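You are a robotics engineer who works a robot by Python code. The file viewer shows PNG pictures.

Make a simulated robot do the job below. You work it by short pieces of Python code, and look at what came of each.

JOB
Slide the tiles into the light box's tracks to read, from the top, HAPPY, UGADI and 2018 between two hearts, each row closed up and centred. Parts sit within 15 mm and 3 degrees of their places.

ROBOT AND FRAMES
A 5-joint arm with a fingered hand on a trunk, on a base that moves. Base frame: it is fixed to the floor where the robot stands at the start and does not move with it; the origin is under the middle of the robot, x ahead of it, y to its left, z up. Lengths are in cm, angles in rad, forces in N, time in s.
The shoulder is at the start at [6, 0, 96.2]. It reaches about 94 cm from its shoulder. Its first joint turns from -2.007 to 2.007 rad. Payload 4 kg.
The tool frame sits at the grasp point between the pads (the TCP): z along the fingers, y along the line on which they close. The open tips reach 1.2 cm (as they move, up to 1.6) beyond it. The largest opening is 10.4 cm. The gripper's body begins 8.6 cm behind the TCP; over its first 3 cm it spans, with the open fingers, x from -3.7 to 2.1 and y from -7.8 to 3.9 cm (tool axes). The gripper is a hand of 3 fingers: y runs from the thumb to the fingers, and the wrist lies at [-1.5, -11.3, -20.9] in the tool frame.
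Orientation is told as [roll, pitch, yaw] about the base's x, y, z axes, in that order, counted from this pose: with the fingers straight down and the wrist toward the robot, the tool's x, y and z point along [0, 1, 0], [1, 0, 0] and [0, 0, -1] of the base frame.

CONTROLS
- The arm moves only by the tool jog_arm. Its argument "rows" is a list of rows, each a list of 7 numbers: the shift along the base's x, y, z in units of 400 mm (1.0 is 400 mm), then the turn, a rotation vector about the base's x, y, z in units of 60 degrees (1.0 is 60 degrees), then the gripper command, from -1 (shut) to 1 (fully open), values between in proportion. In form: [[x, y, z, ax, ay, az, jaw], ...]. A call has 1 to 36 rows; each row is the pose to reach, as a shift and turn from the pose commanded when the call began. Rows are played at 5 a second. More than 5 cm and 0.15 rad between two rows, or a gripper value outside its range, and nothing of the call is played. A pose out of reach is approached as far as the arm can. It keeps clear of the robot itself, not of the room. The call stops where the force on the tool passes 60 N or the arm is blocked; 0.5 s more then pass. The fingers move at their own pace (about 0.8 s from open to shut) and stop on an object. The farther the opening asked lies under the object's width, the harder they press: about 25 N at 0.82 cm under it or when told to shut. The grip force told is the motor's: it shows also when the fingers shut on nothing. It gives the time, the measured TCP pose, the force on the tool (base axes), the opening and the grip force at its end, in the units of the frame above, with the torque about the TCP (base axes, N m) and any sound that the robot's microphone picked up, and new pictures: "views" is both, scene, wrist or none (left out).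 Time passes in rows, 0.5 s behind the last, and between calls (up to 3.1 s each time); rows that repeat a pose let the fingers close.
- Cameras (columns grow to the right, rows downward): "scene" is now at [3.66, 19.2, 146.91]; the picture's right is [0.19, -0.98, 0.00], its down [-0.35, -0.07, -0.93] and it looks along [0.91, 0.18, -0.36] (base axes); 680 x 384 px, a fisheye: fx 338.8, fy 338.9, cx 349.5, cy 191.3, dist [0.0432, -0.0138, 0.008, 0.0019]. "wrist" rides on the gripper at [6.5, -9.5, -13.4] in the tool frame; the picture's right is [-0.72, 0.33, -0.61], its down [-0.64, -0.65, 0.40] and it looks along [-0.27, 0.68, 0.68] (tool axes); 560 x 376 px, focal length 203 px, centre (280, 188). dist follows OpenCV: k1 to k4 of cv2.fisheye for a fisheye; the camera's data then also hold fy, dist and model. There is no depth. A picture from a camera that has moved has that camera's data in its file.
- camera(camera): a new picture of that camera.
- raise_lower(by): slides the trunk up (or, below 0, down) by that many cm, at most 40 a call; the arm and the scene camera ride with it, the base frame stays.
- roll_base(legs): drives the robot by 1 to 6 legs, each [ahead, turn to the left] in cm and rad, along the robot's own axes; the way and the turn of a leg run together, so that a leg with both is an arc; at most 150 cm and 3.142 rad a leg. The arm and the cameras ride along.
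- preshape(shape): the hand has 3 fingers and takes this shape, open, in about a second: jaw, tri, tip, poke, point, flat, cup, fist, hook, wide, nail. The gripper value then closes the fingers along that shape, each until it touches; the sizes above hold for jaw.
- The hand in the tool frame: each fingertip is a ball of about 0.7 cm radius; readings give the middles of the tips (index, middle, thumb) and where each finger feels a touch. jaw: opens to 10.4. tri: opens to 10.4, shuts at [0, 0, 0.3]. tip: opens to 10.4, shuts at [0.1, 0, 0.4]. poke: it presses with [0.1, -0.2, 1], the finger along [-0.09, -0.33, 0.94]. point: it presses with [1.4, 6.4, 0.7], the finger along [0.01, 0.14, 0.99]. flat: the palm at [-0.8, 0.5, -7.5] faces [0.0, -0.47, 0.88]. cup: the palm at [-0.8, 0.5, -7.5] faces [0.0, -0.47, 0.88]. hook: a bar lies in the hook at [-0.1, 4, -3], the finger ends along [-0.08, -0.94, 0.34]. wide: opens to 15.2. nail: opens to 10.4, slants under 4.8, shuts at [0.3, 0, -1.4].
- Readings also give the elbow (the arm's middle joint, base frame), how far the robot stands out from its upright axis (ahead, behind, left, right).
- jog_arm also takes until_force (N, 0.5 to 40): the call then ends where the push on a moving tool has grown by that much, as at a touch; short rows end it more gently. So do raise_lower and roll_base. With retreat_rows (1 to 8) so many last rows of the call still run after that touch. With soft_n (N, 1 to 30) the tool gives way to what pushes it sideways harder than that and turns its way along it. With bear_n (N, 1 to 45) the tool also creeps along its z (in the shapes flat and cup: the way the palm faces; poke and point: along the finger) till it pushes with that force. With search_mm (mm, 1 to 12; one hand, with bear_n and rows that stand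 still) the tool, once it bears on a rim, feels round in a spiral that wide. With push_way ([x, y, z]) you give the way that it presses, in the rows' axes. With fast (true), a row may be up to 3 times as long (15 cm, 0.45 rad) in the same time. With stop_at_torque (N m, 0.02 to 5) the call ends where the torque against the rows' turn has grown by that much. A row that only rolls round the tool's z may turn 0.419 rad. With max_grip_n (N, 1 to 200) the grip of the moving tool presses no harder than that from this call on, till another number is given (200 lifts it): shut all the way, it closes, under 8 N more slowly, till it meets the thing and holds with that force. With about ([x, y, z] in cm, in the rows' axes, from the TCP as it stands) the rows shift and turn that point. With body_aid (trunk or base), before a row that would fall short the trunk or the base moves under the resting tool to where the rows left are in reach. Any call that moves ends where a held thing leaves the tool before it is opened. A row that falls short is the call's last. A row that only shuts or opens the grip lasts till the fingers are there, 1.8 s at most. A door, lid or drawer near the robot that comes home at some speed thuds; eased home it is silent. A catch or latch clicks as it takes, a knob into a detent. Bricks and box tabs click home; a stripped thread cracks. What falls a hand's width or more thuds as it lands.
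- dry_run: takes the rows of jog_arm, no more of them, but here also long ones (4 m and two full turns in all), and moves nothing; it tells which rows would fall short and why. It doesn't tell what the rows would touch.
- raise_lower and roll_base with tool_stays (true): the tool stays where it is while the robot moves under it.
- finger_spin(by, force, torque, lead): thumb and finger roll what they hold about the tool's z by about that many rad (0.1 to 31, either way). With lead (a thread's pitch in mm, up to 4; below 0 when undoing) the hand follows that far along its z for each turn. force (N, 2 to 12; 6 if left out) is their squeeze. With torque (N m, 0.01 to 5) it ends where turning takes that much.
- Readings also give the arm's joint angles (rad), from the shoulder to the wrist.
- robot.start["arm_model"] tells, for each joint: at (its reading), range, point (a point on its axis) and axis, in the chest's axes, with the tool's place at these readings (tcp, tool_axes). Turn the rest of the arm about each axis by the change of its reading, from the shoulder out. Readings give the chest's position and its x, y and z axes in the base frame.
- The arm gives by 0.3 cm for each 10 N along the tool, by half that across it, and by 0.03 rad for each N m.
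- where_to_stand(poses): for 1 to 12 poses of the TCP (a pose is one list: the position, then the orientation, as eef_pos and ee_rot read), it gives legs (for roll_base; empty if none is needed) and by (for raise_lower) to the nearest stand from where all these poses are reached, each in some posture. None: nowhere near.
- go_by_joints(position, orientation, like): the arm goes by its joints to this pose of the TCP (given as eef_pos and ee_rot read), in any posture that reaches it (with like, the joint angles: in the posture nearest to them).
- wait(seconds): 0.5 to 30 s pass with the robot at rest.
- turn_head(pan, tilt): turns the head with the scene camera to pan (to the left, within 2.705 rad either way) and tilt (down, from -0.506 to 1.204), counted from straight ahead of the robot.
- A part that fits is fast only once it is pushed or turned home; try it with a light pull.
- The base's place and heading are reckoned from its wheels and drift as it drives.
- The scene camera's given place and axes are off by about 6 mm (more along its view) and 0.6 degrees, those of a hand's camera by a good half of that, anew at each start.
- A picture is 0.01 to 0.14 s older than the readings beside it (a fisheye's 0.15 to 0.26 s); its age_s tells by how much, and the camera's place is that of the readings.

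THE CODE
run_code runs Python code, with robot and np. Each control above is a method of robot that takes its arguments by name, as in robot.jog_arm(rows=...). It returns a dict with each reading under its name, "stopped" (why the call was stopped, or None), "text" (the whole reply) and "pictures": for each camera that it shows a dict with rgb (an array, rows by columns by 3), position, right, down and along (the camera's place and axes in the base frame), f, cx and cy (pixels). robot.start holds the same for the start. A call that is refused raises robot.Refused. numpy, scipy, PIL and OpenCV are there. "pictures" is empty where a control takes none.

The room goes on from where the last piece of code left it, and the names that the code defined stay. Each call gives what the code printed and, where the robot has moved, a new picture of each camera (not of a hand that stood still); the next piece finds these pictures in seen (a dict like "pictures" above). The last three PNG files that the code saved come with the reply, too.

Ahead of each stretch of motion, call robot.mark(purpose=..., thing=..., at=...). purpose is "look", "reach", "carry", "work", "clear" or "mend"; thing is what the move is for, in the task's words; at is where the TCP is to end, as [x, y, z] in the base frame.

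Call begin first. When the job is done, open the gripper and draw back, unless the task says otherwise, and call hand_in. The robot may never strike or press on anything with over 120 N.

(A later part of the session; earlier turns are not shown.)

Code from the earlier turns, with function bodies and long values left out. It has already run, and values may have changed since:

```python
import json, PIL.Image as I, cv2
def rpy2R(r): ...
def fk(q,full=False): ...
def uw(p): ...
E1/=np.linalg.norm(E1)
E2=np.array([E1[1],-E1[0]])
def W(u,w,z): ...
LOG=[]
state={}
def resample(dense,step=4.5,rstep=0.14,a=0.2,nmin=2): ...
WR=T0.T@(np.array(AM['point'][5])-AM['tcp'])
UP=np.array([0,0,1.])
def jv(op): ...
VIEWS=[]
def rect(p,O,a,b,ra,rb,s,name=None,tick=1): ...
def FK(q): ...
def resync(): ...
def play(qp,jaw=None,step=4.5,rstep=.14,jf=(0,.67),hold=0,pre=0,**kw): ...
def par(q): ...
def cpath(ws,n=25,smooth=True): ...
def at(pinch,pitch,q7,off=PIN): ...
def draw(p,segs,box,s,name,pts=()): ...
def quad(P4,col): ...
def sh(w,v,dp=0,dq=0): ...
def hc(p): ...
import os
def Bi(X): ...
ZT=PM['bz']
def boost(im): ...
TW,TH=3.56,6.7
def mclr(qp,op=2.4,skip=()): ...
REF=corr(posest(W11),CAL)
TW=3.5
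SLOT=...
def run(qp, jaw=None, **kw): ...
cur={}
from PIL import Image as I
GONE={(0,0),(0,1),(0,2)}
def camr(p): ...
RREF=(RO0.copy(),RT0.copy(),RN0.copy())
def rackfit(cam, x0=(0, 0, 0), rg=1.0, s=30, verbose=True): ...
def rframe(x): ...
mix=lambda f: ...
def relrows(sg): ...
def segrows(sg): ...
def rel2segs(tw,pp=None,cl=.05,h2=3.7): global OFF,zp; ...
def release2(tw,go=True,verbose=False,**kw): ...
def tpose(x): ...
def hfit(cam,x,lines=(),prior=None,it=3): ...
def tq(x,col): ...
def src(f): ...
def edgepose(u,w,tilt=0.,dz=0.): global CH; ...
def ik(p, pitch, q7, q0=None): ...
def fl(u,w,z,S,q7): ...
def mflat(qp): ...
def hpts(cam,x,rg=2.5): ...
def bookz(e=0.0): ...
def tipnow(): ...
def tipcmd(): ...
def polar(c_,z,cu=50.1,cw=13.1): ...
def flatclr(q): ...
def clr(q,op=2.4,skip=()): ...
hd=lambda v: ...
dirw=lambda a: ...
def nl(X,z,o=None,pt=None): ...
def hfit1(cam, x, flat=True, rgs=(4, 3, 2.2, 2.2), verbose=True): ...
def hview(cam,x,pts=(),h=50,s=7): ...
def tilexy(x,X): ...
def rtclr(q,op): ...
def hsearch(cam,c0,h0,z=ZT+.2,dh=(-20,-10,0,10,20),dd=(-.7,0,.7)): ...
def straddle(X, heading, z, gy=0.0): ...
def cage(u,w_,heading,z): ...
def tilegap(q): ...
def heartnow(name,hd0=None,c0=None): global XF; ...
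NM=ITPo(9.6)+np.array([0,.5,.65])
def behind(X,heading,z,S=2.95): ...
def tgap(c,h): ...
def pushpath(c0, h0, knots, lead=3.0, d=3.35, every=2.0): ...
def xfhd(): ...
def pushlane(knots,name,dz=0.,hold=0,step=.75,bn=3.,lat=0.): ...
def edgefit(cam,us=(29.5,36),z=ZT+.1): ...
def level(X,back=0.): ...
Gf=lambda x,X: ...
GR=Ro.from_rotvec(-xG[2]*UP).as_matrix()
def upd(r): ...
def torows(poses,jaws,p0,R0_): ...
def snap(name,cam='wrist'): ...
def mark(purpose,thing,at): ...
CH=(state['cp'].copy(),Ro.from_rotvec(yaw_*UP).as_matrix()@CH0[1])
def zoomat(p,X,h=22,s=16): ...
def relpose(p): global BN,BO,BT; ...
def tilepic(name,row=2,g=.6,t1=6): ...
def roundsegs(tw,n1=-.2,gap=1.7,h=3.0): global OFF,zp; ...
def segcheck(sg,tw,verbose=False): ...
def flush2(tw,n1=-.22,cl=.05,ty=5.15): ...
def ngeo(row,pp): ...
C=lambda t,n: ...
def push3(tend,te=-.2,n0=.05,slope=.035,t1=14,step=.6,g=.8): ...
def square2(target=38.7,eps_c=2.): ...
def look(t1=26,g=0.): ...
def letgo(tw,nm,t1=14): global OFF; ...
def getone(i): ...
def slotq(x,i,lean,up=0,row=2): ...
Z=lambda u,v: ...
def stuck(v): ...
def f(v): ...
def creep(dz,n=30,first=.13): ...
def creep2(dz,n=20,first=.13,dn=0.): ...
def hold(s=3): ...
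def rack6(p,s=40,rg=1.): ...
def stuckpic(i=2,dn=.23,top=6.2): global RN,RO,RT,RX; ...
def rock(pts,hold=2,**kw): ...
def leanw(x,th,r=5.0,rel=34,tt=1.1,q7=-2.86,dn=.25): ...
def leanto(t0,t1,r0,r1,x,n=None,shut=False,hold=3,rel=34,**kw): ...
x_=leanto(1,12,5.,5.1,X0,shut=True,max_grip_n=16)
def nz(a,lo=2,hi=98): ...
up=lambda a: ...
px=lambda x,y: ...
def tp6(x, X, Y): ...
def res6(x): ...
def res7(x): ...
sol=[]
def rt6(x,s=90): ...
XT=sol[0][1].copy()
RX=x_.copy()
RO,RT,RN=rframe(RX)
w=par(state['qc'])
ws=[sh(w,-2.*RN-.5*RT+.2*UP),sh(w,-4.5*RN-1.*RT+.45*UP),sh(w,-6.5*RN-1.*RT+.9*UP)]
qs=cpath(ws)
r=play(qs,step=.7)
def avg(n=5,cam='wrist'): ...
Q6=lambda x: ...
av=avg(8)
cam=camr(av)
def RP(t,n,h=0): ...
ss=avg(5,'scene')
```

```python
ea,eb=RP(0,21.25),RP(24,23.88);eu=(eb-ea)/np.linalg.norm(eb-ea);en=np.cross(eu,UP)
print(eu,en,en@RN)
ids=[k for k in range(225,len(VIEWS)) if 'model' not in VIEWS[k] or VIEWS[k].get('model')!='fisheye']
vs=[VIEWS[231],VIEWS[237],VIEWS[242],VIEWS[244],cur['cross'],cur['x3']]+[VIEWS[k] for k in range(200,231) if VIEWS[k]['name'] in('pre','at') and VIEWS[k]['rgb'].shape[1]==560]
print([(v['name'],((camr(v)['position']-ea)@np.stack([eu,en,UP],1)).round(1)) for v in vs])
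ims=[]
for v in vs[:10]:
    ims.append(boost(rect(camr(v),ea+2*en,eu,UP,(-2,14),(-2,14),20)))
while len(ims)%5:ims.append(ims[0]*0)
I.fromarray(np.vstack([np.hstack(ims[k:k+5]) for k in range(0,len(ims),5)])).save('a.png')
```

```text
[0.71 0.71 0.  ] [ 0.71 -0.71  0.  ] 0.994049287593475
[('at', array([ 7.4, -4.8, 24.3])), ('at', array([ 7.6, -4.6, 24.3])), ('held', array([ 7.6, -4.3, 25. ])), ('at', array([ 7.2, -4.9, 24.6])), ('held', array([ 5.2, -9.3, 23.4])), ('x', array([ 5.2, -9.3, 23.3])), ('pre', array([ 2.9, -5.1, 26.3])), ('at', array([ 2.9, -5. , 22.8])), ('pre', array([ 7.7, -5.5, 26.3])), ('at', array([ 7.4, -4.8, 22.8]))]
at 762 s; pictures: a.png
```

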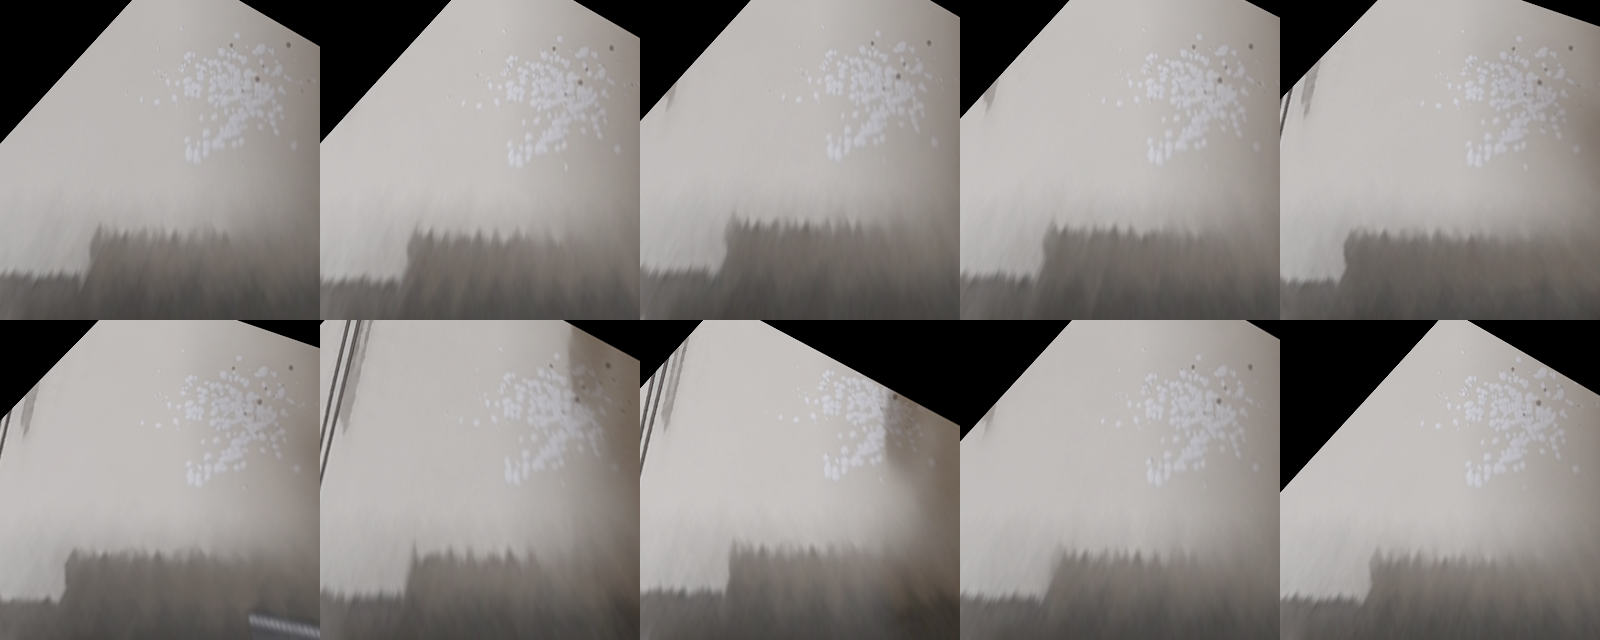

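```python
E3=np.stack([eu,en,UP],1)
X=RP(9.5,22.2,1)
for S in (2.4,2.6,2.8,2.95,3.1,3.3):
    for q7 in (0,-1.57,1.57,-.8,.8):
        w=at(X,S,q7,NM);q,e=ik(w[:3],S,q7);P_,R=FK(q)
        print(S,q7,'e %.2f'%e,'x',(R[:,0]@E3).round(2),'y',(R[:,1]@E3).round(2),'z',(R[:,2]@E3).round(2),'elbow %.2f'%q[2])
for l in LOG:
    if 540<l['time']<640 and l['opening']>8:
        R_=rpy2R(l['ee_rot']);X_=np.array(l['eef_pos'])+R_@np.array(l['fingertips'][0])
        if X_[2]-ZT<1.5:print(l['time'],'tip h %.2f'%(X_[2]-ZT),'z',R_[2].round(2),l['force'],l['fingertips'][0],l.get('touch'))
```

```text
2.4 0 e 0.01 x [ 0.99 -0.16 -0.  ] y [0.16 0.98 0.1 ] z [ 0.02  0.09 -1.  ] elbow 1.55
2.4 -1.57 e 0.01 x [-0.13 -0.73 -0.68] y [ 0.86  0.26 -0.44] z [-0.5   0.63 -0.59] elbow 1.49
2.4 1.57 e 0.01 x [0.14 0.72 0.68] y [-0.71  0.55 -0.44] z [ 0.69  0.42 -0.59] elbow 1.58
2.4 -0.8 e 0.01 x [ 0.6  -0.63 -0.48] y [ 0.7   0.71 -0.07] z [-0.39  0.3  -0.87] elbow 1.51
2.4 0.8 e 0.01 x [0.78 0.4  0.48] y [-0.42  0.9  -0.07] z [ 0.46  0.15 -0.87] elbow 1.58
2.6 0 e 0.01 x [ 0.99 -0.16 -0.  ] y [ 0.16  0.98 -0.1 ] z [-0.02 -0.1  -0.99] elbow 1.36
2.6 -1.57 e 0.01 x [-0.15 -0.84 -0.52] y [ 0.84  0.17 -0.52] z [-0.52  0.51 -0.68] elbow 1.26
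2.6 1.57 e 0.01 x [0.16 0.84 0.52] y [-0.73  0.46 -0.52] z [ 0.67  0.29 -0.68] elbow 1.40
2.6 -0.8 e 0.01 x [ 0.59 -0.72 -0.37] y [ 0.69  0.69 -0.23] z [-0.42  0.12 -0.9 ] elbow 1.30
2.6 0.8 e 0.01 x [0.79 0.49 0.37] y [-0.43  0.87 -0.23] z [ 0.43 -0.02 -0.9 ] elbow 1.40
2.8 0 e 0.01 x [ 0.99 -0.16 -0.  ] y [ 0.15  0.94 -0.3 ] z [-0.05 -0.3  -0.95] elbow 1.07
2.8 -1.57 e 0.01 x [-0.16 -0.93 -0.34] y [ 0.82  0.06 -0.57] z [-0.55  0.37 -0.75] elbow 0.92
2.8 1.57 e 0.01 x [0.18 0.93 0.34] y [-0.75  0.35 -0.57] z [ 0.64  0.15 -0.75] elbow 1.13
2.8 -0.8 e 0.01 x [ 0.58 -0.78 -0.24] y [ 0.68  0.63 -0.38] z [-0.45 -0.06 -0.89] elbow 0.99
2.8 0.8 e 0.01 x [0.8  0.55 0.24] y [-0.44  0.81 -0.38] z [ 0.4  -0.2  -0.89] elbow 1.13
2.95 0 e 0.01 x [ 0.99 -0.16 -0.  ] y [ 0.14  0.89 -0.44] z [-0.07 -0.43 -0.9 ] elbow 0.74
2.95 -1.57 e 0.01 x [-0.17 -0.97 -0.19] y [ 0.81 -0.02 -0.59] z [-0.57  0.25 -0.78] elbow 0.39
2.95 1.57 e 0.01 x [0.19 0.96 0.19] y [-0.76  0.26 -0.59] z [ 0.62  0.04 -0.78] elbow 0.83
2.95 -0.8 e 0.01 x [ 0.58 -0.81 -0.14] y [ 0.67  0.56 -0.48] z [-0.47 -0.19 -0.86] elbow 0.57
2.95 0.8 e 0.01 x [0.81 0.57 0.14] y [-0.45  0.75 -0.48] z [ 0.38 -0.33 -0.86] elbow 0.83
3.1 0 e 1.76 x [ 0.99 -0.16 -0.  ] y [ 0.13  0.81 -0.57] z [-0.09 -0.56 -0.82] elbow 0.21
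3.1 -1.57 e 3.91 x [-0.17 -0.98 -0.04] y [ 0.79 -0.11 -0.6 ] z [-0.59  0.14 -0.8 ] elbow 0.21
3.1 1.57 e 0.87 x [0.19 0.98 0.04] y [-0.78  0.18 -0.6 ] z [ 0.6  -0.08 -0.8 ] elbow 0.21
3.1 -0.8 e 3.04 x [ 0.57 -0.82 -0.03] y [ 0.66  0.48 -0.58] z [-0.49 -0.31 -0.82] elbow 0.21
3.1 0.8 e 0.87 x [0.81 0.59 0.03] y [-0.46  0.67 -0.58] z [ 0.36 -0.45 -0.82] elbow 0.21
3.3 0 e 7.35 x [ 0.99 -0.16 -0.  ] y [ 0.11  0.68 -0.72] z [-0.11 -0.71 -0.69] elbow 0.21
3.3 -1.57 e 9.48 x [-0.17 -0.97  0.16] y [ 0.77 -0.23 -0.59] z [-0.61 -0.02 -0.79] elbow 0.21
3.3 1.57 e 6.46 x [ 0.19  0.97 -0.16] y [-0.8   0.06 -0.59] z [ 0.57 -0.24 -0.79] elbow 0.21
3.3 -0.8 e 8.62 x [ 0.57 -0.81  0.11] y [ 0.64  0.36 -0.68] z [-0.51 -0.46 -0.72] elbow 0.21
3.3 0.8 e 6.46 x [ 0.81  0.58 -0.11] y [-0.49  0.55 -0.68] z [ 0.33 -0.61 -0.72] elbow 0.21
571.7 tip h 1.18 z [-0.27 -0.4  -0.88] [-0.1, 0.1, 1.0] [0.02, 4.76, 0.41] [[0.34, 5.39, 1.09], None, None]
575.1 tip h 0.96 z [-0.27 -0.4  -0.88] [-2.0, 0.1, 2.2] [-0.04, 5.26, 0.38] [[0.3, 6.01, 0.79], None, None]
585.0 tip h 1.41 z [ 0.01 -0.44 -0.9 ] [0.2, -1.1, 0.2] [0.01, 5.07, 0.49] None
590.4 tip h 0.97 z [ 0.05 -0.44 -0.9 ] [0.2, -0.8, 2.9] [-0.04, 5.27, 0.36] [[0.35, 5.91, 0.88], None, None]
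595.4 tip h 0.84 z [ 0.1  -0.46 -0.88] [-0.3, -0.7, 4.4] [-0.04, 5.53, 0.32] [[0.18, 5.97, 0.71], None, None]
598.6 tip h 0.98 z [ 0.11 -0.46 -0.88] [-0.9, 2.0, 5.5] [0.0, 5.28, 0.37] [[-0.12, 5.93, 0.94], None, None]
604.4 tip h 1.12 z [ 0.11 -0.47 -0.88] [-0.3, -0.3, 0.9] [0.01, 5.41, 0.29] None
at 762 s; pictures: none, as the robot has not moved
```

```python
import itertools
def EP(a,b,h=0):return ea+a*eu+b*en+h*UP      # along the rear edge, beyond it, above the top
def Ei(X):return (np.asarray(X)-ea)@E3
def seg(a,b,ra,rb,n,nm):return [(nm,np.array(a)+(np.array(b)-a)*f,ra+(rb-ra)*f) for f in np.linspace(0,1,n)]
def hand3(op=9.3):
    h=op/2+.7;g=(9.3-op)/9.3
    ti,di,pi_,mi=(0,h,.35),(.3,h+.2+.8*g,-1.6+.2*g),(.5,5.2-1.4*g,-3.8+1.1*g),(.6,3.0,-7.3)
    s=[('tip',np.array(ti),.72)]+seg(np.array(ti)*.5+np.array(di)*.5,di,.75,.85,2,'i1')+seg(di,pi_,.85,.95,3,'i2')+seg(pi_,mi,.95,1.3,3,'i3')
    s+=seg((-1.4,2.8,-7.3),(-1.3,3.1,-3.),1.3,1.,4,'m1')+seg((-1.3,3.1,-3.),(-1.1,.6,-3.5),1.,.85,3,'m2')+[('m3',np.array([-.9,-.2,-5.9]),.75)]
    tt,t1,t2,t3=(0,-h,.3),(0,-h-.3-.6*g,-1.4),(.3,-5.4+1.7*g,-4.5),(0,-4.8,-8.5)
    s+=seg(tt,t1,.8,1.,3,'t1')+seg(t1,t2,1.,1.6,3,'t2')+seg(t2,t3,1.6,2.6,3,'t3')
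    s+=[('body',np.array(c),1.) for c in itertools.product((-2.7,1.1),(-6.8,-4,-1,1,2.9),(-9.4,-11))]
    s+=[('p2',np.array([-1,-4,-12.5]),3.8),('p3',np.array([-1.2,-7.5,-16]),4.),('wr',np.array(WR),4.7),('cam',np.array([6.5,-9.5,-13.4]),2.3),('camarm',np.array([3.3,-8.3,-14.2]),2.)]
    return [a[0] for a in s],np.array([a[1] for a in s],float),np.array([a[2] for a in s])
def clr3(q,op=9.3,x=None,H=None):
    nm,C,r_=H or hand3(op);p,R=FK(q);X=p+C@R.T;el=CH[0]+CH[1]@fk(q,True)[2][2];wr=p+R@WR
    X=np.vstack([X]+[wr+(el-wr)*f for f in(.2,.4,.7,1.)]);r_=np.r_[r_,4.5,4.5,4.5,5];nm=nm+['fore']*4
    O,T_,N_=rframe(RX if x is None else x);e=Ei(X);Y=(X-O)@np.stack([T_,N_,UP],1);U=np.array([uw(v) for v in X]);z=X[:,2]
    bx=lambda a,c,h:np.linalg.norm(np.maximum(np.abs(a-c)-h,0),axis=1);U3=np.c_[U,z]
    D=dict(wall=2.-e[:,1],garl=np.hypot(np.maximum(45.7+U[:,0]/40-np.where((U[:,0]>22)&(U[:,0]<52),3.8,2.5)-U[:,1],0),np.maximum(np.where((U[:,0]>22)&(U[:,0]<52),66,70)-z,0)),
      rack=bx(Y,[13.4,9.93,-1.4],[13.4,9.93,1.4]),
      tiles=np.min([bx(Y,[SLOT[2][i][1],17.12,2.4],[1.8,.35,2.4]) for i in range(6) if (2,i) not in GONE]+[z*0+99],0),
      table=np.where(np.isin(nm,['tip']),9,bx(U3,[40,21,ZT/2],[40,24.2,ZT/2])),
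      box=bx(Bi(X),[15,1.9,61.9],[15,2.1,11.1]),plate=np.hypot(np.maximum(np.hypot(U[:,0]-49.5,U[:,1]-12.8)-14.1,0),np.maximum(z-54.8,0)),
      idol=np.minimum(bx(U3,[46.2,15.2,55],[5.6,3.4,5.5]),bx(U3,[46.2,15.7,57],[3.6,2.3,5.9])),
      coco=np.hypot(np.maximum(np.minimum(np.hypot(U[:,0]-20.5,U[:,1]-6),np.hypot(U[:,0]-9,U[:,1]-13))-5.5,0),np.maximum(z-58,0)))
    return {k:(round(float((v-r_).min()),1),nm[int((v-r_).argmin())]) for k,v in D.items()}
def mclr3(qs,op=9.3,x=None):
    H=hand3(op);o=[clr3(q,op,x,H) for q in qs];return {k:min(c[k] for c in o) for k in o[0]}
def worst(c):return min((v[0],k,v[1]) for k,v in c.items())
TIP=np.array([0,5.35,.35])
tc=[Ei(RP(*v)).round(2) for v in((10.05,20.55),(10.05,24),(16.8,24),(16.8,20.55))];print('tile corners',tc)
H=hand3()
for shift in(0,1.5,3.):
    x=RX+[0,-shift,0]
    for nmP,X in(('gap',EP(9.2,1.,-.1)),('top0',EP(9.3,-.1,.95)),('top8',EP(17,-.5,.95)),('top16',EP(25,-1.3,.95))):
        res=[]
        for S in np.arange(2.4,3.0,.05):
            for q7 in np.arange(-.4,2.3,.15):
                w=at(X,S,q7,TIP);q,e=ik(w[:3],S,q7)
                if e>.1:continue
                res.append((worst(clr3(q,9.3,x,H)),round(S,2),round(q7,2)))
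        res.sort(reverse=True);print(shift,nmP,[r for r in res if r[2]>1.45][:1],[r for r in res if .4<r[2]<=1.45][:1],[r for r in res if r[2]<.4][:1])
```

```text
tile corners [array([ 9.91, -1.79,  0.  ]), array([10.29,  1.64,  0.  ]), array([17. ,  0.9,  0. ]), array([16.62, -2.53,  0.  ])]
0 gap [((-0.6, 'rack', 'm1'), np.float64(2.65), np.float64(1.55))] [((-0.3, 'rack', 't1'), np.float64(2.65), np.float64(0.95))] [((-0.8, 'rack', 't1'), np.float64(2.75), np.float64(0.05))]
0 top0 [((0.1, 'rack', 'm1'), np.float64(2.65), np.float64(1.7))] [((0.5, 'rack', 'm1'), np.float64(2.75), np.float64(0.95))] [((0.2, 'wall', 'i2'), np.float64(2.75), np.float64(0.35))]
0 top8 [((-0.7, 'tiles', 't1'), np.float64(2.65), np.float64(1.55))] [((0.5, 'tiles', 't2'), np.float64(2.8), np.float64(0.95))] [((0.3, 'rack', 't1'), np.float64(2.75), np.float64(0.35))]
0 top16 [((-0.4, 'tiles', 'body'), np.float64(2.7), np.float64(1.55))] [((0.5, 'tiles', 'm2'), np.float64(2.75), np.float64(1.1))] [((0.3, 'rack', 't1'), np.float64(2.75), np.float64(0.35))]
1.5 gap [((0.1, 'table', 'i1'), np.float64(2.6), np.float64(1.55))] [((0.1, 'wall', 'i1'), np.float64(2.65), np.float64(1.4))] [((-0.8, 'rack', 't1'), np.float64(2.75), np.float64(0.05))]
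1.5 top0 [((0.3, 'rack', 'm1'), np.float64(2.65), np.float64(1.55))] [((0.3, 'wall', 'i2'), np.float64(2.75), np.float64(0.65))] [((0.2, 'wall', 'i2'), np.float64(2.75), np.float64(0.35))]
1.5 top8 [((0.3, 'garl', 'cam'), np.float64(2.65), np.float64(1.55))] [((0.2, 'tiles', 't2'), np.float64(2.8), np.float64(0.5))] [((0.3, 'rack', 't1'), np.float64(2.75), np.float64(0.35))]
1.5 top16 [((0.5, 'garl', 'cam'), np.float64(2.7), np.float64(1.55))] [((1.0, 'table', 'i1'), np.float64(2.75), np.float64(1.25))] [((0.3, 'rack', 't1'), np.float64(2.75), np.float64(0.35))]
3.0 gap [((0.1, 'table', 'i1'), np.float64(2.6), np.float64(1.55))] [((0.2, 'table', 'i1'), np.float64(2.6), np.float64(1.4))] [((-0.8, 'rack', 't1'), np.float64(2.75), np.float64(0.05))]
3.0 top0 [((0.9, 'table', 'i1'), np.float64(2.6), np.float64(1.55))] [((0.9, 'tiles', 't2'), np.float64(2.65), np.float64(1.4))] [((0.2, 'wall', 'i2'), np.float64(2.75), np.float64(0.35))]
3.0 top8 [((0.6, 'tiles', 'body'), np.float64(2.6), np.float64(1.55))] [((0.8, 'tiles', 't2'), np.float64(2.65), np.float64(1.4))] [((-0.4, 'tiles', 't2'), np.float64(2.8), np.float64(-0.4))]
3.0 top16 [((0.9, 'table', 'i1'), np.float64(2.65), np.float64(1.55))] [((1.0, 'table', 'i1'), np.float64(2.75), np.float64(1.25))] [((-0.7, 'tiles', 't2'), np.float64(2.75), np.float64(0.35))]
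at 762 s; pictures: none, as the robot has not moved
```

```python
v=VIEWS[244];ims=[]
for c in (camr(v),camr(VIEWS[237]),cur['sc3']):
    for h in (5.,):
        rect(c,W(0,0,ZT+h),np.r_[E1,0],np.r_[E2,0],(-2,32),(-4,28),15,'t.png',2);ims.append(boost(np.array(I.open('t.png'))));os.remove('t.png')
I.fromarray(np.hstack(ims)).save('a.png')
```

```text
at 762 s; pictures: a.png
```

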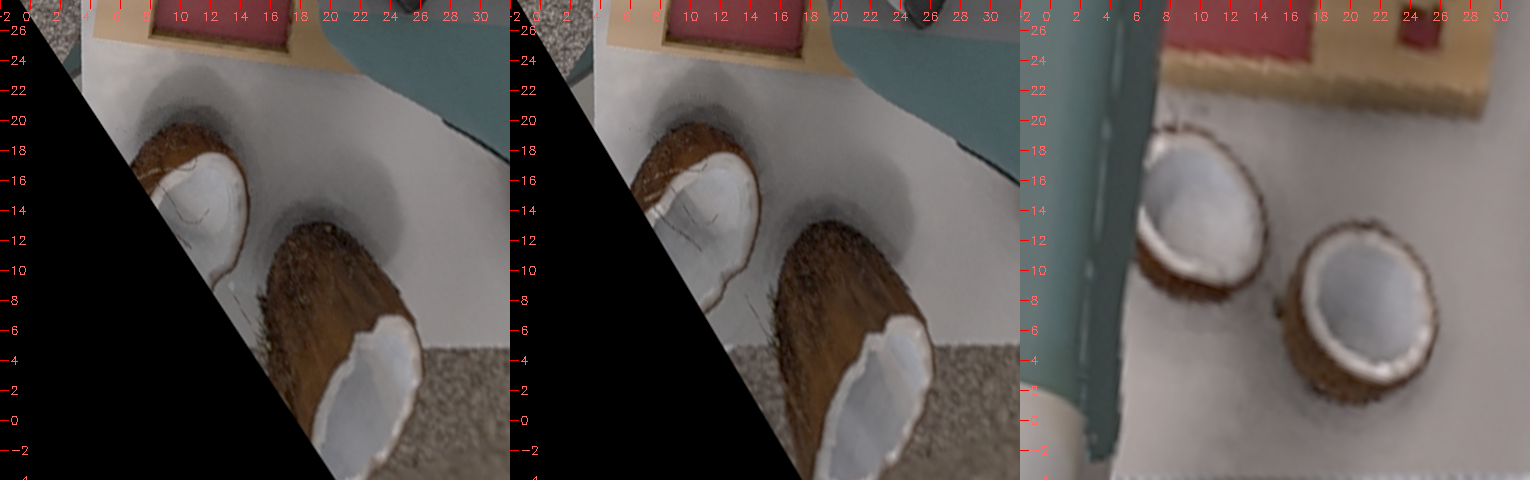

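```python
def RT3(t,n,h):return RO+t*RT+n*RN+h*UP
w=par(state['qc']);SP,QP=2.85,1.55
wA=at(RT3(13.3,2.6,1.6),SP,QP,TIP)
ws=[np.r_[w[:3]+2.2*UP-2.2*RN,w[3]-.02,w[4]+.08],np.r_[RT3(13,9,9.5),2.9,-1.6],np.r_[RT3(15,5,9.5),2.85,.3],sh(wA,2.2*UP)-[0,0,0,0,.3],wA]
qs=cpath(ws);print(mclr3(qs[:30],3.));print(mclr3(qs[25:],9.3));print(len(resample([FK(q) for q in qs],4.5,.149)[0]))
mark('mend','tile rack',wA[:3])
assert worst(mclr3(qs[25:],9.3))[0]>.5
r=run(qs,jaw=jv(9.6),jf=(0,.6),max_grip_n=5);print(r['fingertips'])
p=snap('pk');cam=camr(p);x_,_=rackfit(cam,RX)
X=p['tp']+p['tR']@p['tips'][0];print('tip',(X-RO)@np.stack([RT,RN,UP],1))
rect(cam,RO,RT,-RN,(-3,30),(-27,4),28,'a.png',2)
```

```text
{'wall': (5.8, 't1'), 'garl': (5.3, 't3'), 'rack': (2.5, 'tip'), 'tiles': (1.5, 't1'), 'table': (5.7, 'i1'), 'box': (32.7, 'p2'), 'plate': (20.1, 'body'), 'idol': (20.8, 'body'), 'coco': (11.7, 'body')}
{'wall': (5.9, 't1'), 'garl': (5.0, 't1'), 'rack': (0.9, 'tip'), 'tiles': (5.4, 'tip'), 'table': (4.4, 'i1'), 'box': (27.8, 'body'), 'plate': (13.2, 't1'), 'idol': (15.8, 't1'), 'coco': (4.7, 'm1')}
38
34 rows t 769.5 | err [-0.02 -0.11 -0.04] [3. 3. 2.] F [1.2, 0.1, 0.4] T [0.01, 0.02, -0.02] op 9.39 grip 0.0 chest 81.25 []
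7 rows t 771.4 | err [-0.12  0.03 -0.02] [3. 3. 1.] F [-0.5, -0.6, -0.2] T [-0.02, -0.01, 0.0] op 9.39 grip 0.0 chest 81.25 []
[[0.0, 5.47, 0.25], [-0.83, -0.22, -4.66], [-0.03, -5.61, 0.19]]
rack at t 0.27 n -0.55 turn 5.89 deg, 11 labels, rms 0.03
tip [13.1   2.52  1.58]
at 771 s; pictures: scene, wrist, a.png
```

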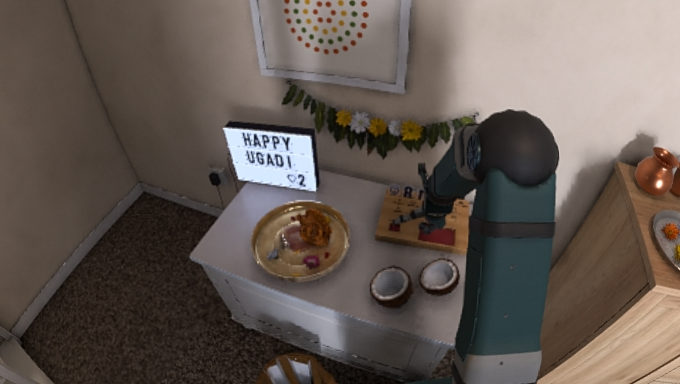

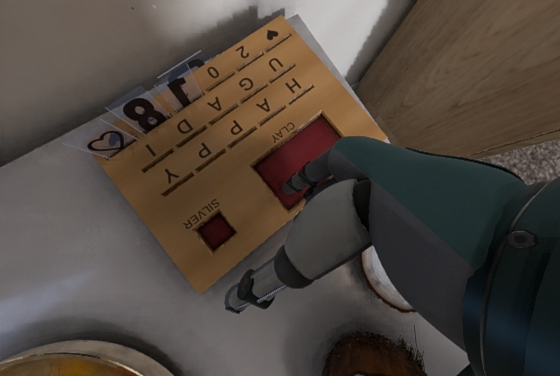

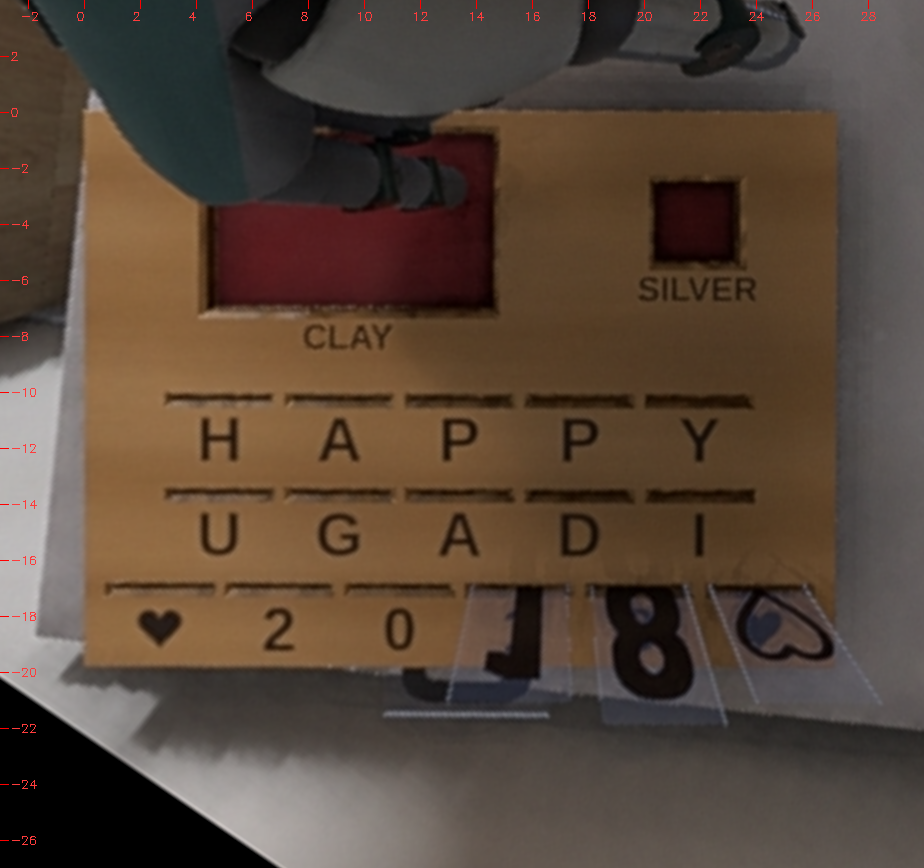

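```python
RX=x_.copy();RO,RT,RN=rframe(RX);TIP=np.array([0,5.47,.3])
ws=[at(RT3(13.45,1.9,.08),SP,QP,TIP),at(RT3(13.45,1.2,.02),SP,QP,TIP),at(RT3(13.45,-2.0,.02),SP,QP,TIP)]
qs=cpath(ws);print(mclr3(qs,9.4,RX+[0,-1.5,0]))
mark('mend','tile rack',ws[-1][:3])
r=play(qs,step=.55,until_force=9);print(r['fingertips'])
p=snap('pk');cam=camr(p)
X=p['tp']+p['tR']@p['tips'][0];d=(X-RO)@np.stack([RT,RN,UP],1);print('tip',d)
x_,_=rackfit(cam,RX+[0,d[1]-1.3,0])
rect(cam,RO,RT,-RN,(-3,30),(-27,7),28,'a.png',2)
```

```text
{'wall': (20.3, 'cam'), 'garl': (17.0, 'cam'), 'rack': (-0.7, 'tip'), 'tiles': (11.8, 'i1'), 'table': (2.8, 'i1'), 'box': (32.3, 't1'), 'plate': (11.8, 't1'), 'idol': (15.4, 't1'), 'coco': (0.7, 'm1')}
14 rows t 774.0 | err [ 1.82 -1.83  0.2 ] [-10.  -9.   6.] F [4.1, -3.1, 3.3] T [-0.26, -0.15, 0.2] op 9.04 grip 0.0 chest 81.25 ['touch: [[-0.37, 5.63, 0.71], -, -]', "stopped in row 11: the force on the tool changed by as much as was asked; the commanded pose now lies on the row's line, as far along as the tool got"]
[[0.03, 5.37, 0.29], [-0.83, -0.22, -4.66], [-0.01, -5.69, 0.31]]
tip [13.25  0.63  0.33]
rack at t 0.24 n -0.74 turn 5.97 deg, 11 labels, rms 0.03
at 774 s; pictures: scene, wrist, a.png
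```

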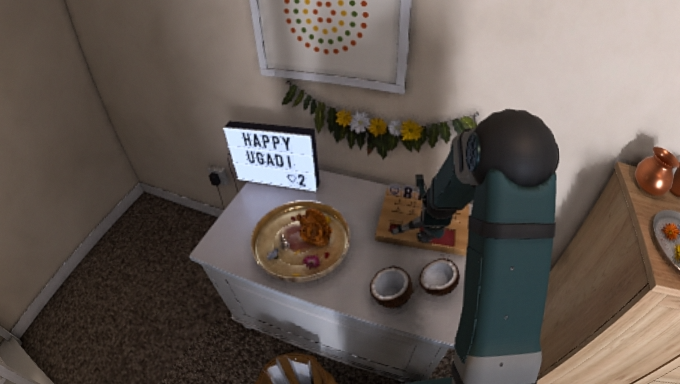

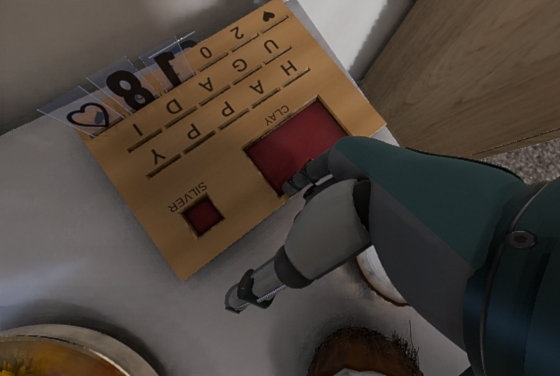

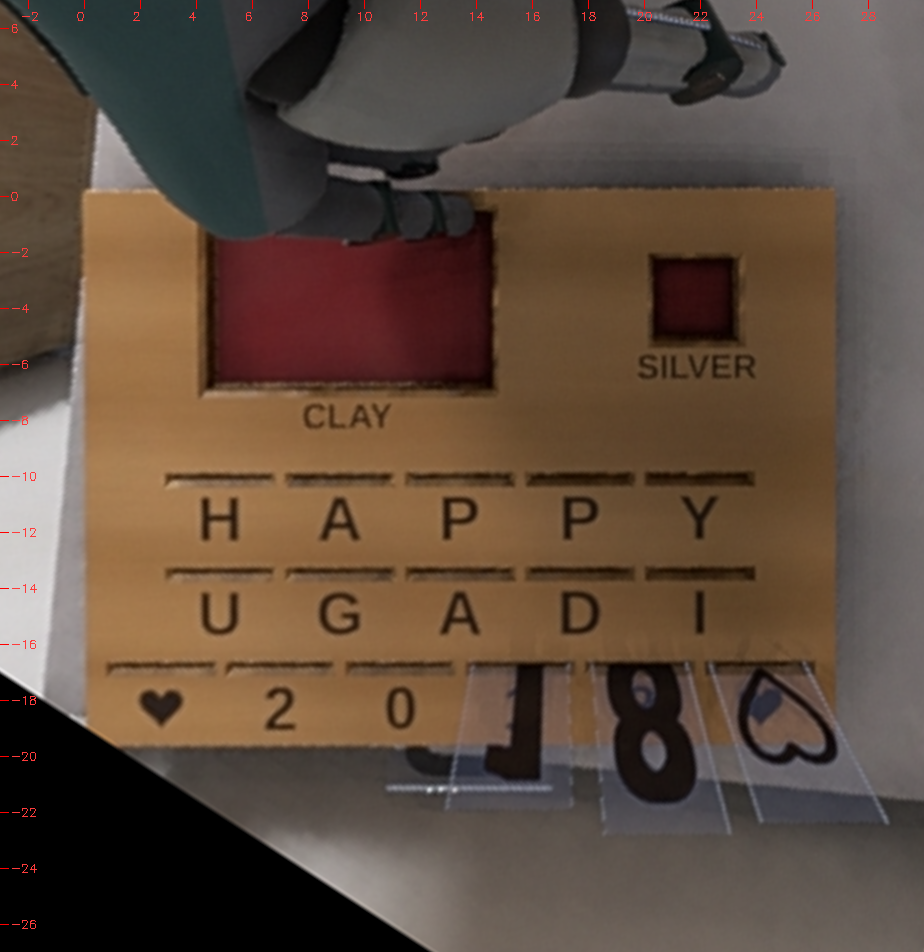

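```python
P_,R=FK(state['qc']);print('cmd tip',(P_+R@TIP-RO)@np.stack([RT,RN,UP],1))
ws=[at(RT3(13.45,1.15,-.05),SP,QP,TIP),at(RT3(13.45,1.1,-.36),SP,QP,TIP)]
r=play(cpath(ws),step=.4,hold=1);print(r['fingertips'],r.get('touch'));F=GR@np.array(r['force']);print(F@RT,F@RN,F[2])
X=state['p']+state['R']@np.array(r['fingertips'][0]);print('tip',(X-RO)@np.stack([RT,RN,UP],1))
if F[2]<2.5:
    r=play(cpath([at(RT3(13.45,-2.1,-.36),SP,QP,TIP)]),step=.5,until_force=14);print(r['fingertips'])
    p=snap('pk');cam=camr(p)
    X=p['tp']+p['tR']@p['tips'][0];d=(X-RO)@np.stack([RT,RN,UP],1);print('tip',d)
    x_,_=rackfit(cam,RX+[0,d[1]-1.1,0])
    rect(cam,RO,RT,-RN,(-3,30),(-27,7),28,'a.png',2)
```

```text
cmd tip [13.18  0.64  0.26]
5 rows t 776.0 | err [-0.12 -0.1   0.16] [ 6.  4. -7.] F [0.1, -4.6, 7.1] T [-0.37, -0.01, 0.08] op 9.02 grip 0.1 chest 81.25 ['touch: [[-0.3, 4.3, 0.84], -, -]']
[[-0.11, 4.17, 0.6], [-0.83, -0.22, -4.66], [-0.07, -5.6, 0.14]] [[-0.3, 4.3, 0.84], None, None]
-3.5373963276740055 2.9422486674240247 7.1
tip [14.43  0.52  0.26]
at 776 s; pictures: scene, wrist
```

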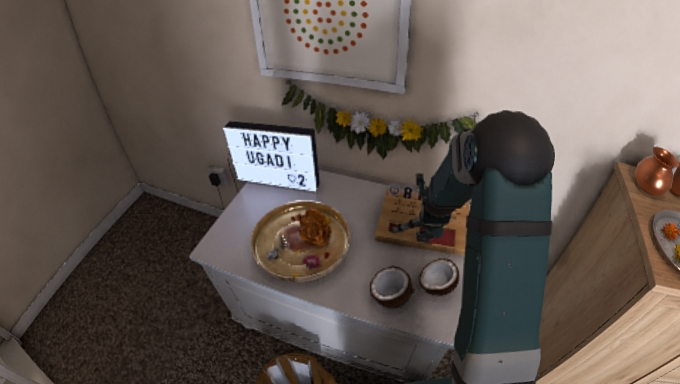

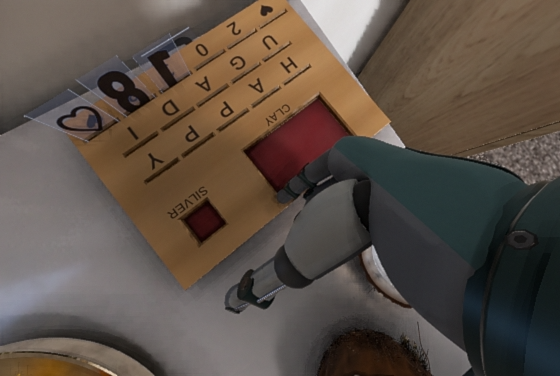

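```python
v=VIEWS[-1];c=camr(v);x_,(O2,T2,N2)=rackfit(c,RX);print((c['position']-O2)@np.stack([T2,N2,UP],1))
v0=VIEWS[-2];c0=camr(v0);x0_,(O0,T0_,N0)=rackfit(c0,RX);print((c0['position']-O0)@np.stack([T0_,N0,UP],1))
rect(c0,O0,T0_,-N0,(2,26),(-9,1.5),60,'a.png',1);I.fromarray(boost(np.array(I.open('a.png')))).save('a.png')
p=snap('pk');c=camr(p);x_,(O2,T2,N2)=rackfit(c,RX)
rect(c,O2,T2,-N2,(2,26),(-9,1.5),60,'b.png',1);I.fromarray(boost(np.array(I.open('b.png')))).save('b.png')
```

```text
rack at t 0.24 n -0.74 turn 5.97 deg, 11 labels, rms 0.04
[16.85 -0.1  20.68]
rack at t 0.27 n -0.55 turn 5.93 deg, 11 labels, rms 0.03
[16.74  2.07 21.98]
rack at t 0.25 n -0.73 turn 5.92 deg, 11 labels, rms 0.02
at 776 s; pictures: a.png, b.png
```

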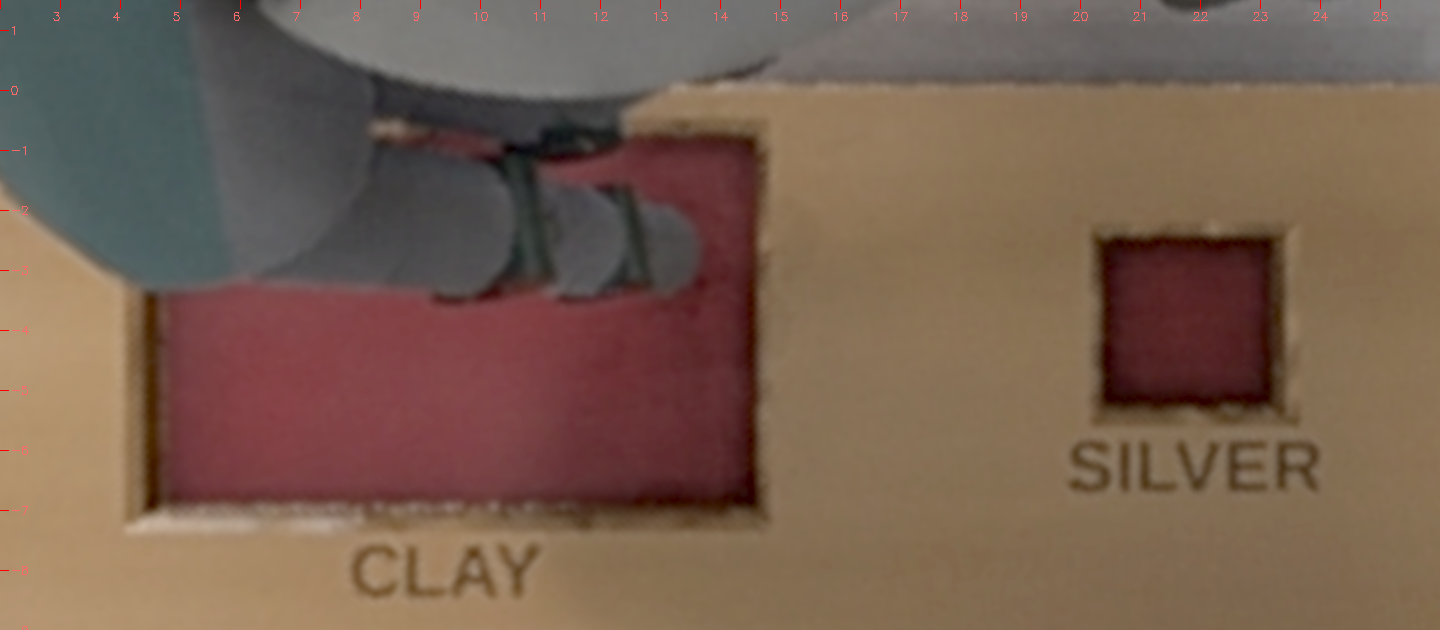

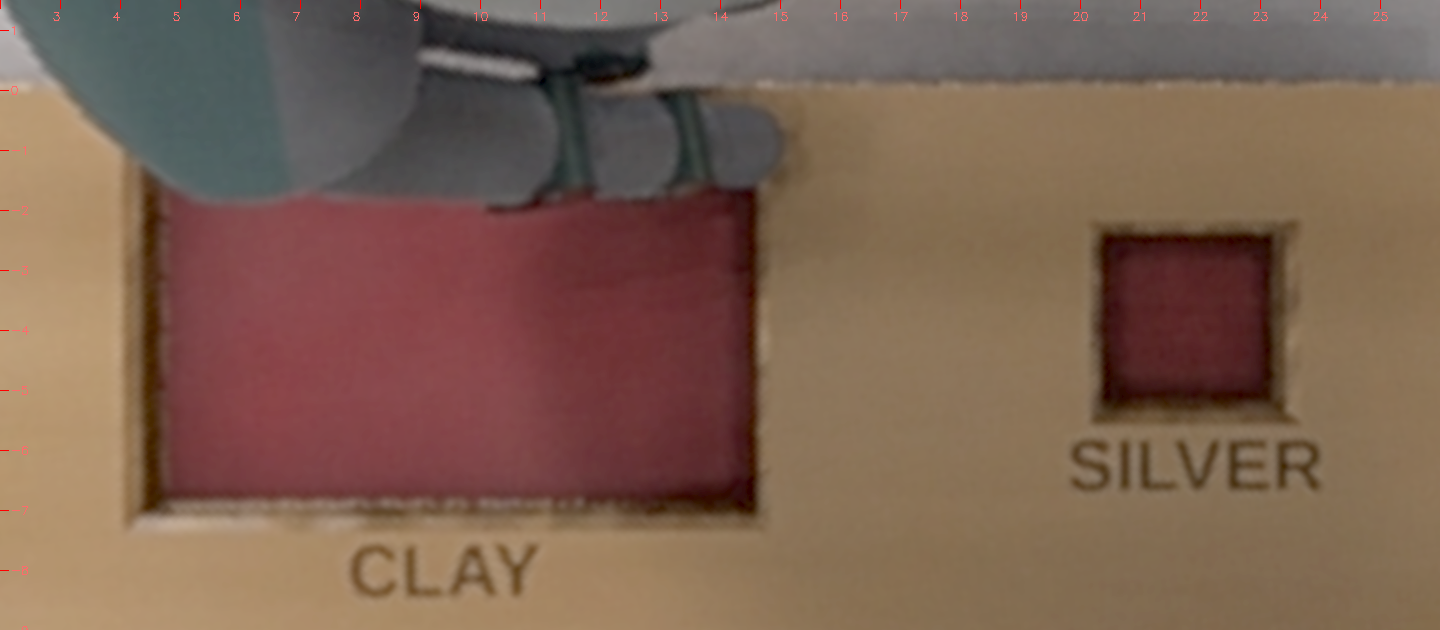

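```python
ws=[at(RT3(13.5,1.0,-.02),SP,QP,TIP),at(RT3(13.5,-2.7,-.02),SP,QP,TIP)]
print(mclr3(cpath(ws),9.4,RX+[0,-3,0])['coco'])
r=play(cpath(ws),step=.45,until_force=16);print(r['fingertips'])
p=snap('pk');cam=camr(p)
X=p['tp']+p['tR']@p['tips'][0];d=(X-RO)@np.stack([RT,RN,UP],1);print('tip',d)
try:x_,_=rackfit(cam,RX+[0,d[1]-.7,0])
except Exception as e:print(e)
rect(cam,RO,RT,-RN,(-3,30),(-27,7),28,'a.png',2)
```

```text
(0.4, 'm1')
12 rows t 778.9 | err [0.2  0.09 0.05] [ 2. -4. -0.] F [5.6, -5.4, 3.0] T [-0.26, -0.19, 0.21] op 8.94 grip 0.1 chest 81.25 ['touch: [[-0.53, 4.57, 1.18], -, -]']
[[-0.11, 4.17, 0.56], [-0.83, -0.22, -4.66], [-0.07, -5.6, 0.14]]
tip [14.81 -3.13  0.53]
rack at t 0.19 n -4.51 turn 5.65 deg, 11 labels, rms 0.02
at 779 s; pictures: scene, wrist, a.png
```

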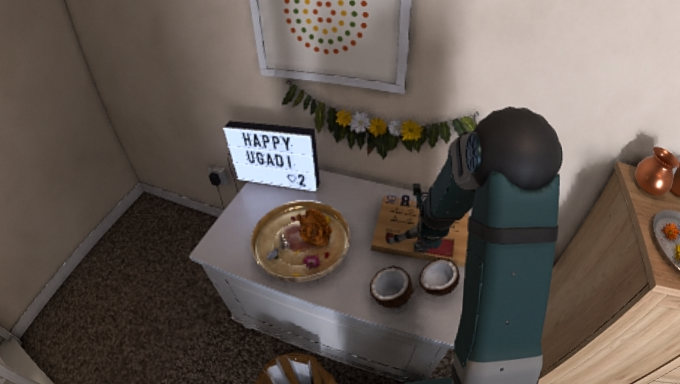

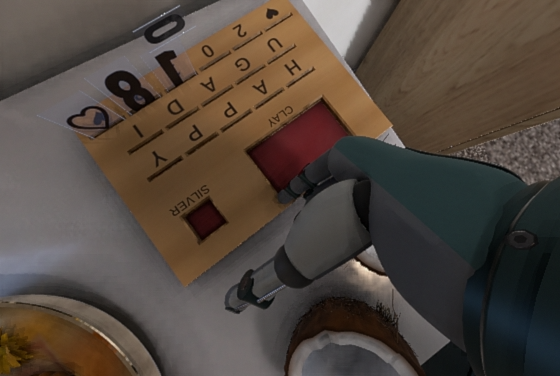

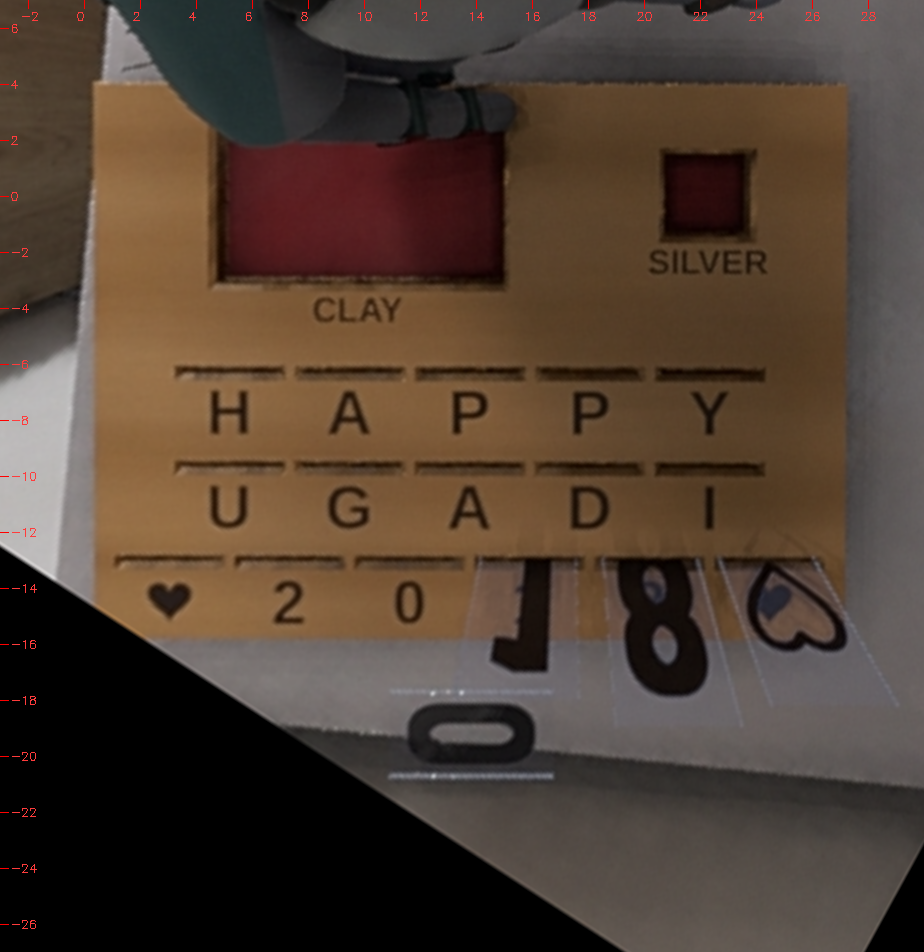

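```python
RX=x_.copy();RO,RT,RN=rframe(RX)
w=par(state['qc']);SA,QA=2.62,1.62
NC=TIP+[-.47,.6,.55]
wH=at(EP(8.6,-.45,1.3),SA,QA,NC)
ws1=[sh(w,.5*RN+.4*UP),sh(w,1.*RN+1.6*UP-.3*RT)]
ws2=[at(RT3(9.5,9,5.),2.8,1.58,TIP),at(RT3(7.,17.5,5.5),2.7,1.6,TIP),at(EP(8.,-1.5,4.2),SA,QA,NC),wH]
qs=cpath(ws1+ws2);print(mclr3(qs[50:],9.4))
mark('mend','tile 0',wH[:3])
r=play(cpath(ws1),step=.6,until_force=10);print(r['fingertips'],r.get('touch'))
print(ik(wH[:3],SA,QA),clr3(ik(wH[:3],SA,QA)[0],9.4))
```

```text
{'wall': (1.7, 'tip'), 'garl': (1.5, 'cam'), 'rack': (0.9, 'tip'), 'tiles': (3.3, 't2'), 'table': (2.2, 'i1'), 'box': (31.9, 't1'), 'plate': (12.8, 't1'), 'idol': (16.1, 't1'), 'coco': (1.6, 'm1')}
5 rows t 780.7 | err [-0.03  0.45 -0.1 ] [ 10.   4. -11.] F [1.1, -0.5, -0.2] T [-0.04, 0.01, 0.02] op 9.15 grip 0.1 chest 81.25 []
[[0.04, 5.4, 0.28], [-0.83, -0.22, -4.66], [-0.07, -5.6, 0.14]] None
(array([0.27, 0.96, 1.38, 0.28, 1.62]), np.float64(0.008982993244773675)) {'wall': (1.7, 'tip'), 'garl': (1.5, 'cam'), 'rack': (2.6, 'm1'), 'tiles': (3.3, 't2'), 'table': (2.2, 'i1'), 'box': (31.9, 't1'), 'plate': (24.3, 't1'), 'idol': (27.7, 't1'), 'coco': (15.4, 'p3')}
at 781 s; pictures: scene, wrist
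```

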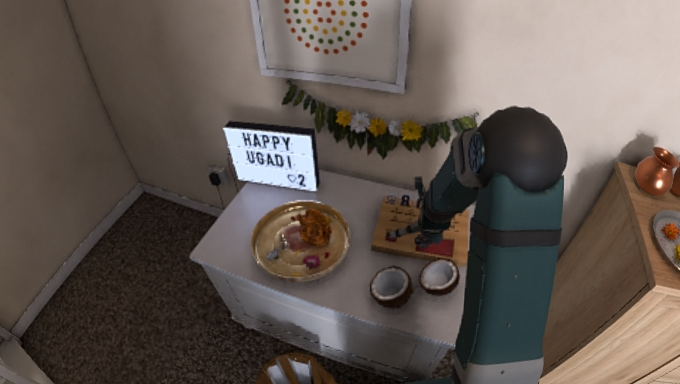

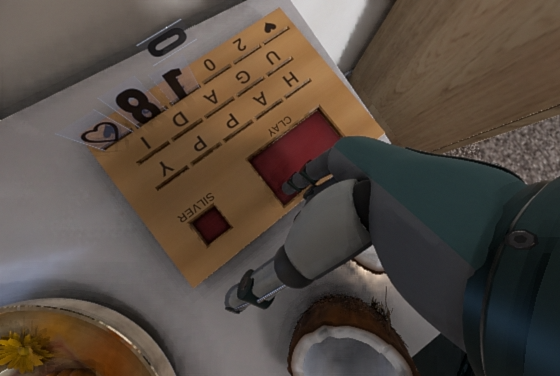

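```python
print(state['q']-state['qc'])
resync();print(state['q']-state['qc'])
qs=cpath(ws2);c_=mclr3(qs,9.4);print(c_);assert worst(c_)[0]>.5
r=play(qs,step=3.);print(r['fingertips'],r.get('touch'))
def ledge(name,x=None,rg=(2,24),n=3):
    p=avg(n);cur[name]=p;cam=camr(p);X=p['tp']+p['tR']@(p['tips'][0]+[-.47,.6,.55]);print('nail corner',Ei(X).round(2),'ball',Ei(p['tp']+p['tR']@p['tips'][0]).round(2))
    rect(cam,EP(0,0,.1),eu,-en,rg,(-3,8),70,'a.png',1);im=boost(np.array(I.open('a.png')));e=Ei(X)
    cv2.drawMarker(im,(int((e[0]-rg[0])*70),int((8+e[1])*70)),(255,0,0),cv2.MARKER_CROSS,14,1);I.fromarray(im).save('a.png');return p
p=ledge('l0')
```

```text
[-0.01  0.    0.    0.01  0.02]
[-0.  0. -0. -0. -0.]
{'wall': (1.7, 'tip'), 'garl': (1.5, 'cam'), 'rack': (0.7, 'tip'), 'tiles': (3.3, 't2'), 'table': (2.2, 'i1'), 'box': (31.9, 't1'), 'plate': (12.4, 't1'), 'idol': (15.7, 't1'), 'coco': (1.5, 'm1')}
13 rows t 783.8 | err [ 0.05 -0.05  0.1 ] [4. 5. 2.] F [-0.2, 0.2, -0.2] T [-0.01, 0.0, 0.02] op 9.12 grip 0.0 chest 81.25 []
[[-0.04, 5.52, 0.31], [-0.83, -0.22, -4.66], [-0.07, -5.6, 0.14]] None
nail corner [ 8.57 -0.4   1.33] ball [ 8.69 -0.4   2.27]
at 784 s; pictures: scene, wrist, a.png
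```

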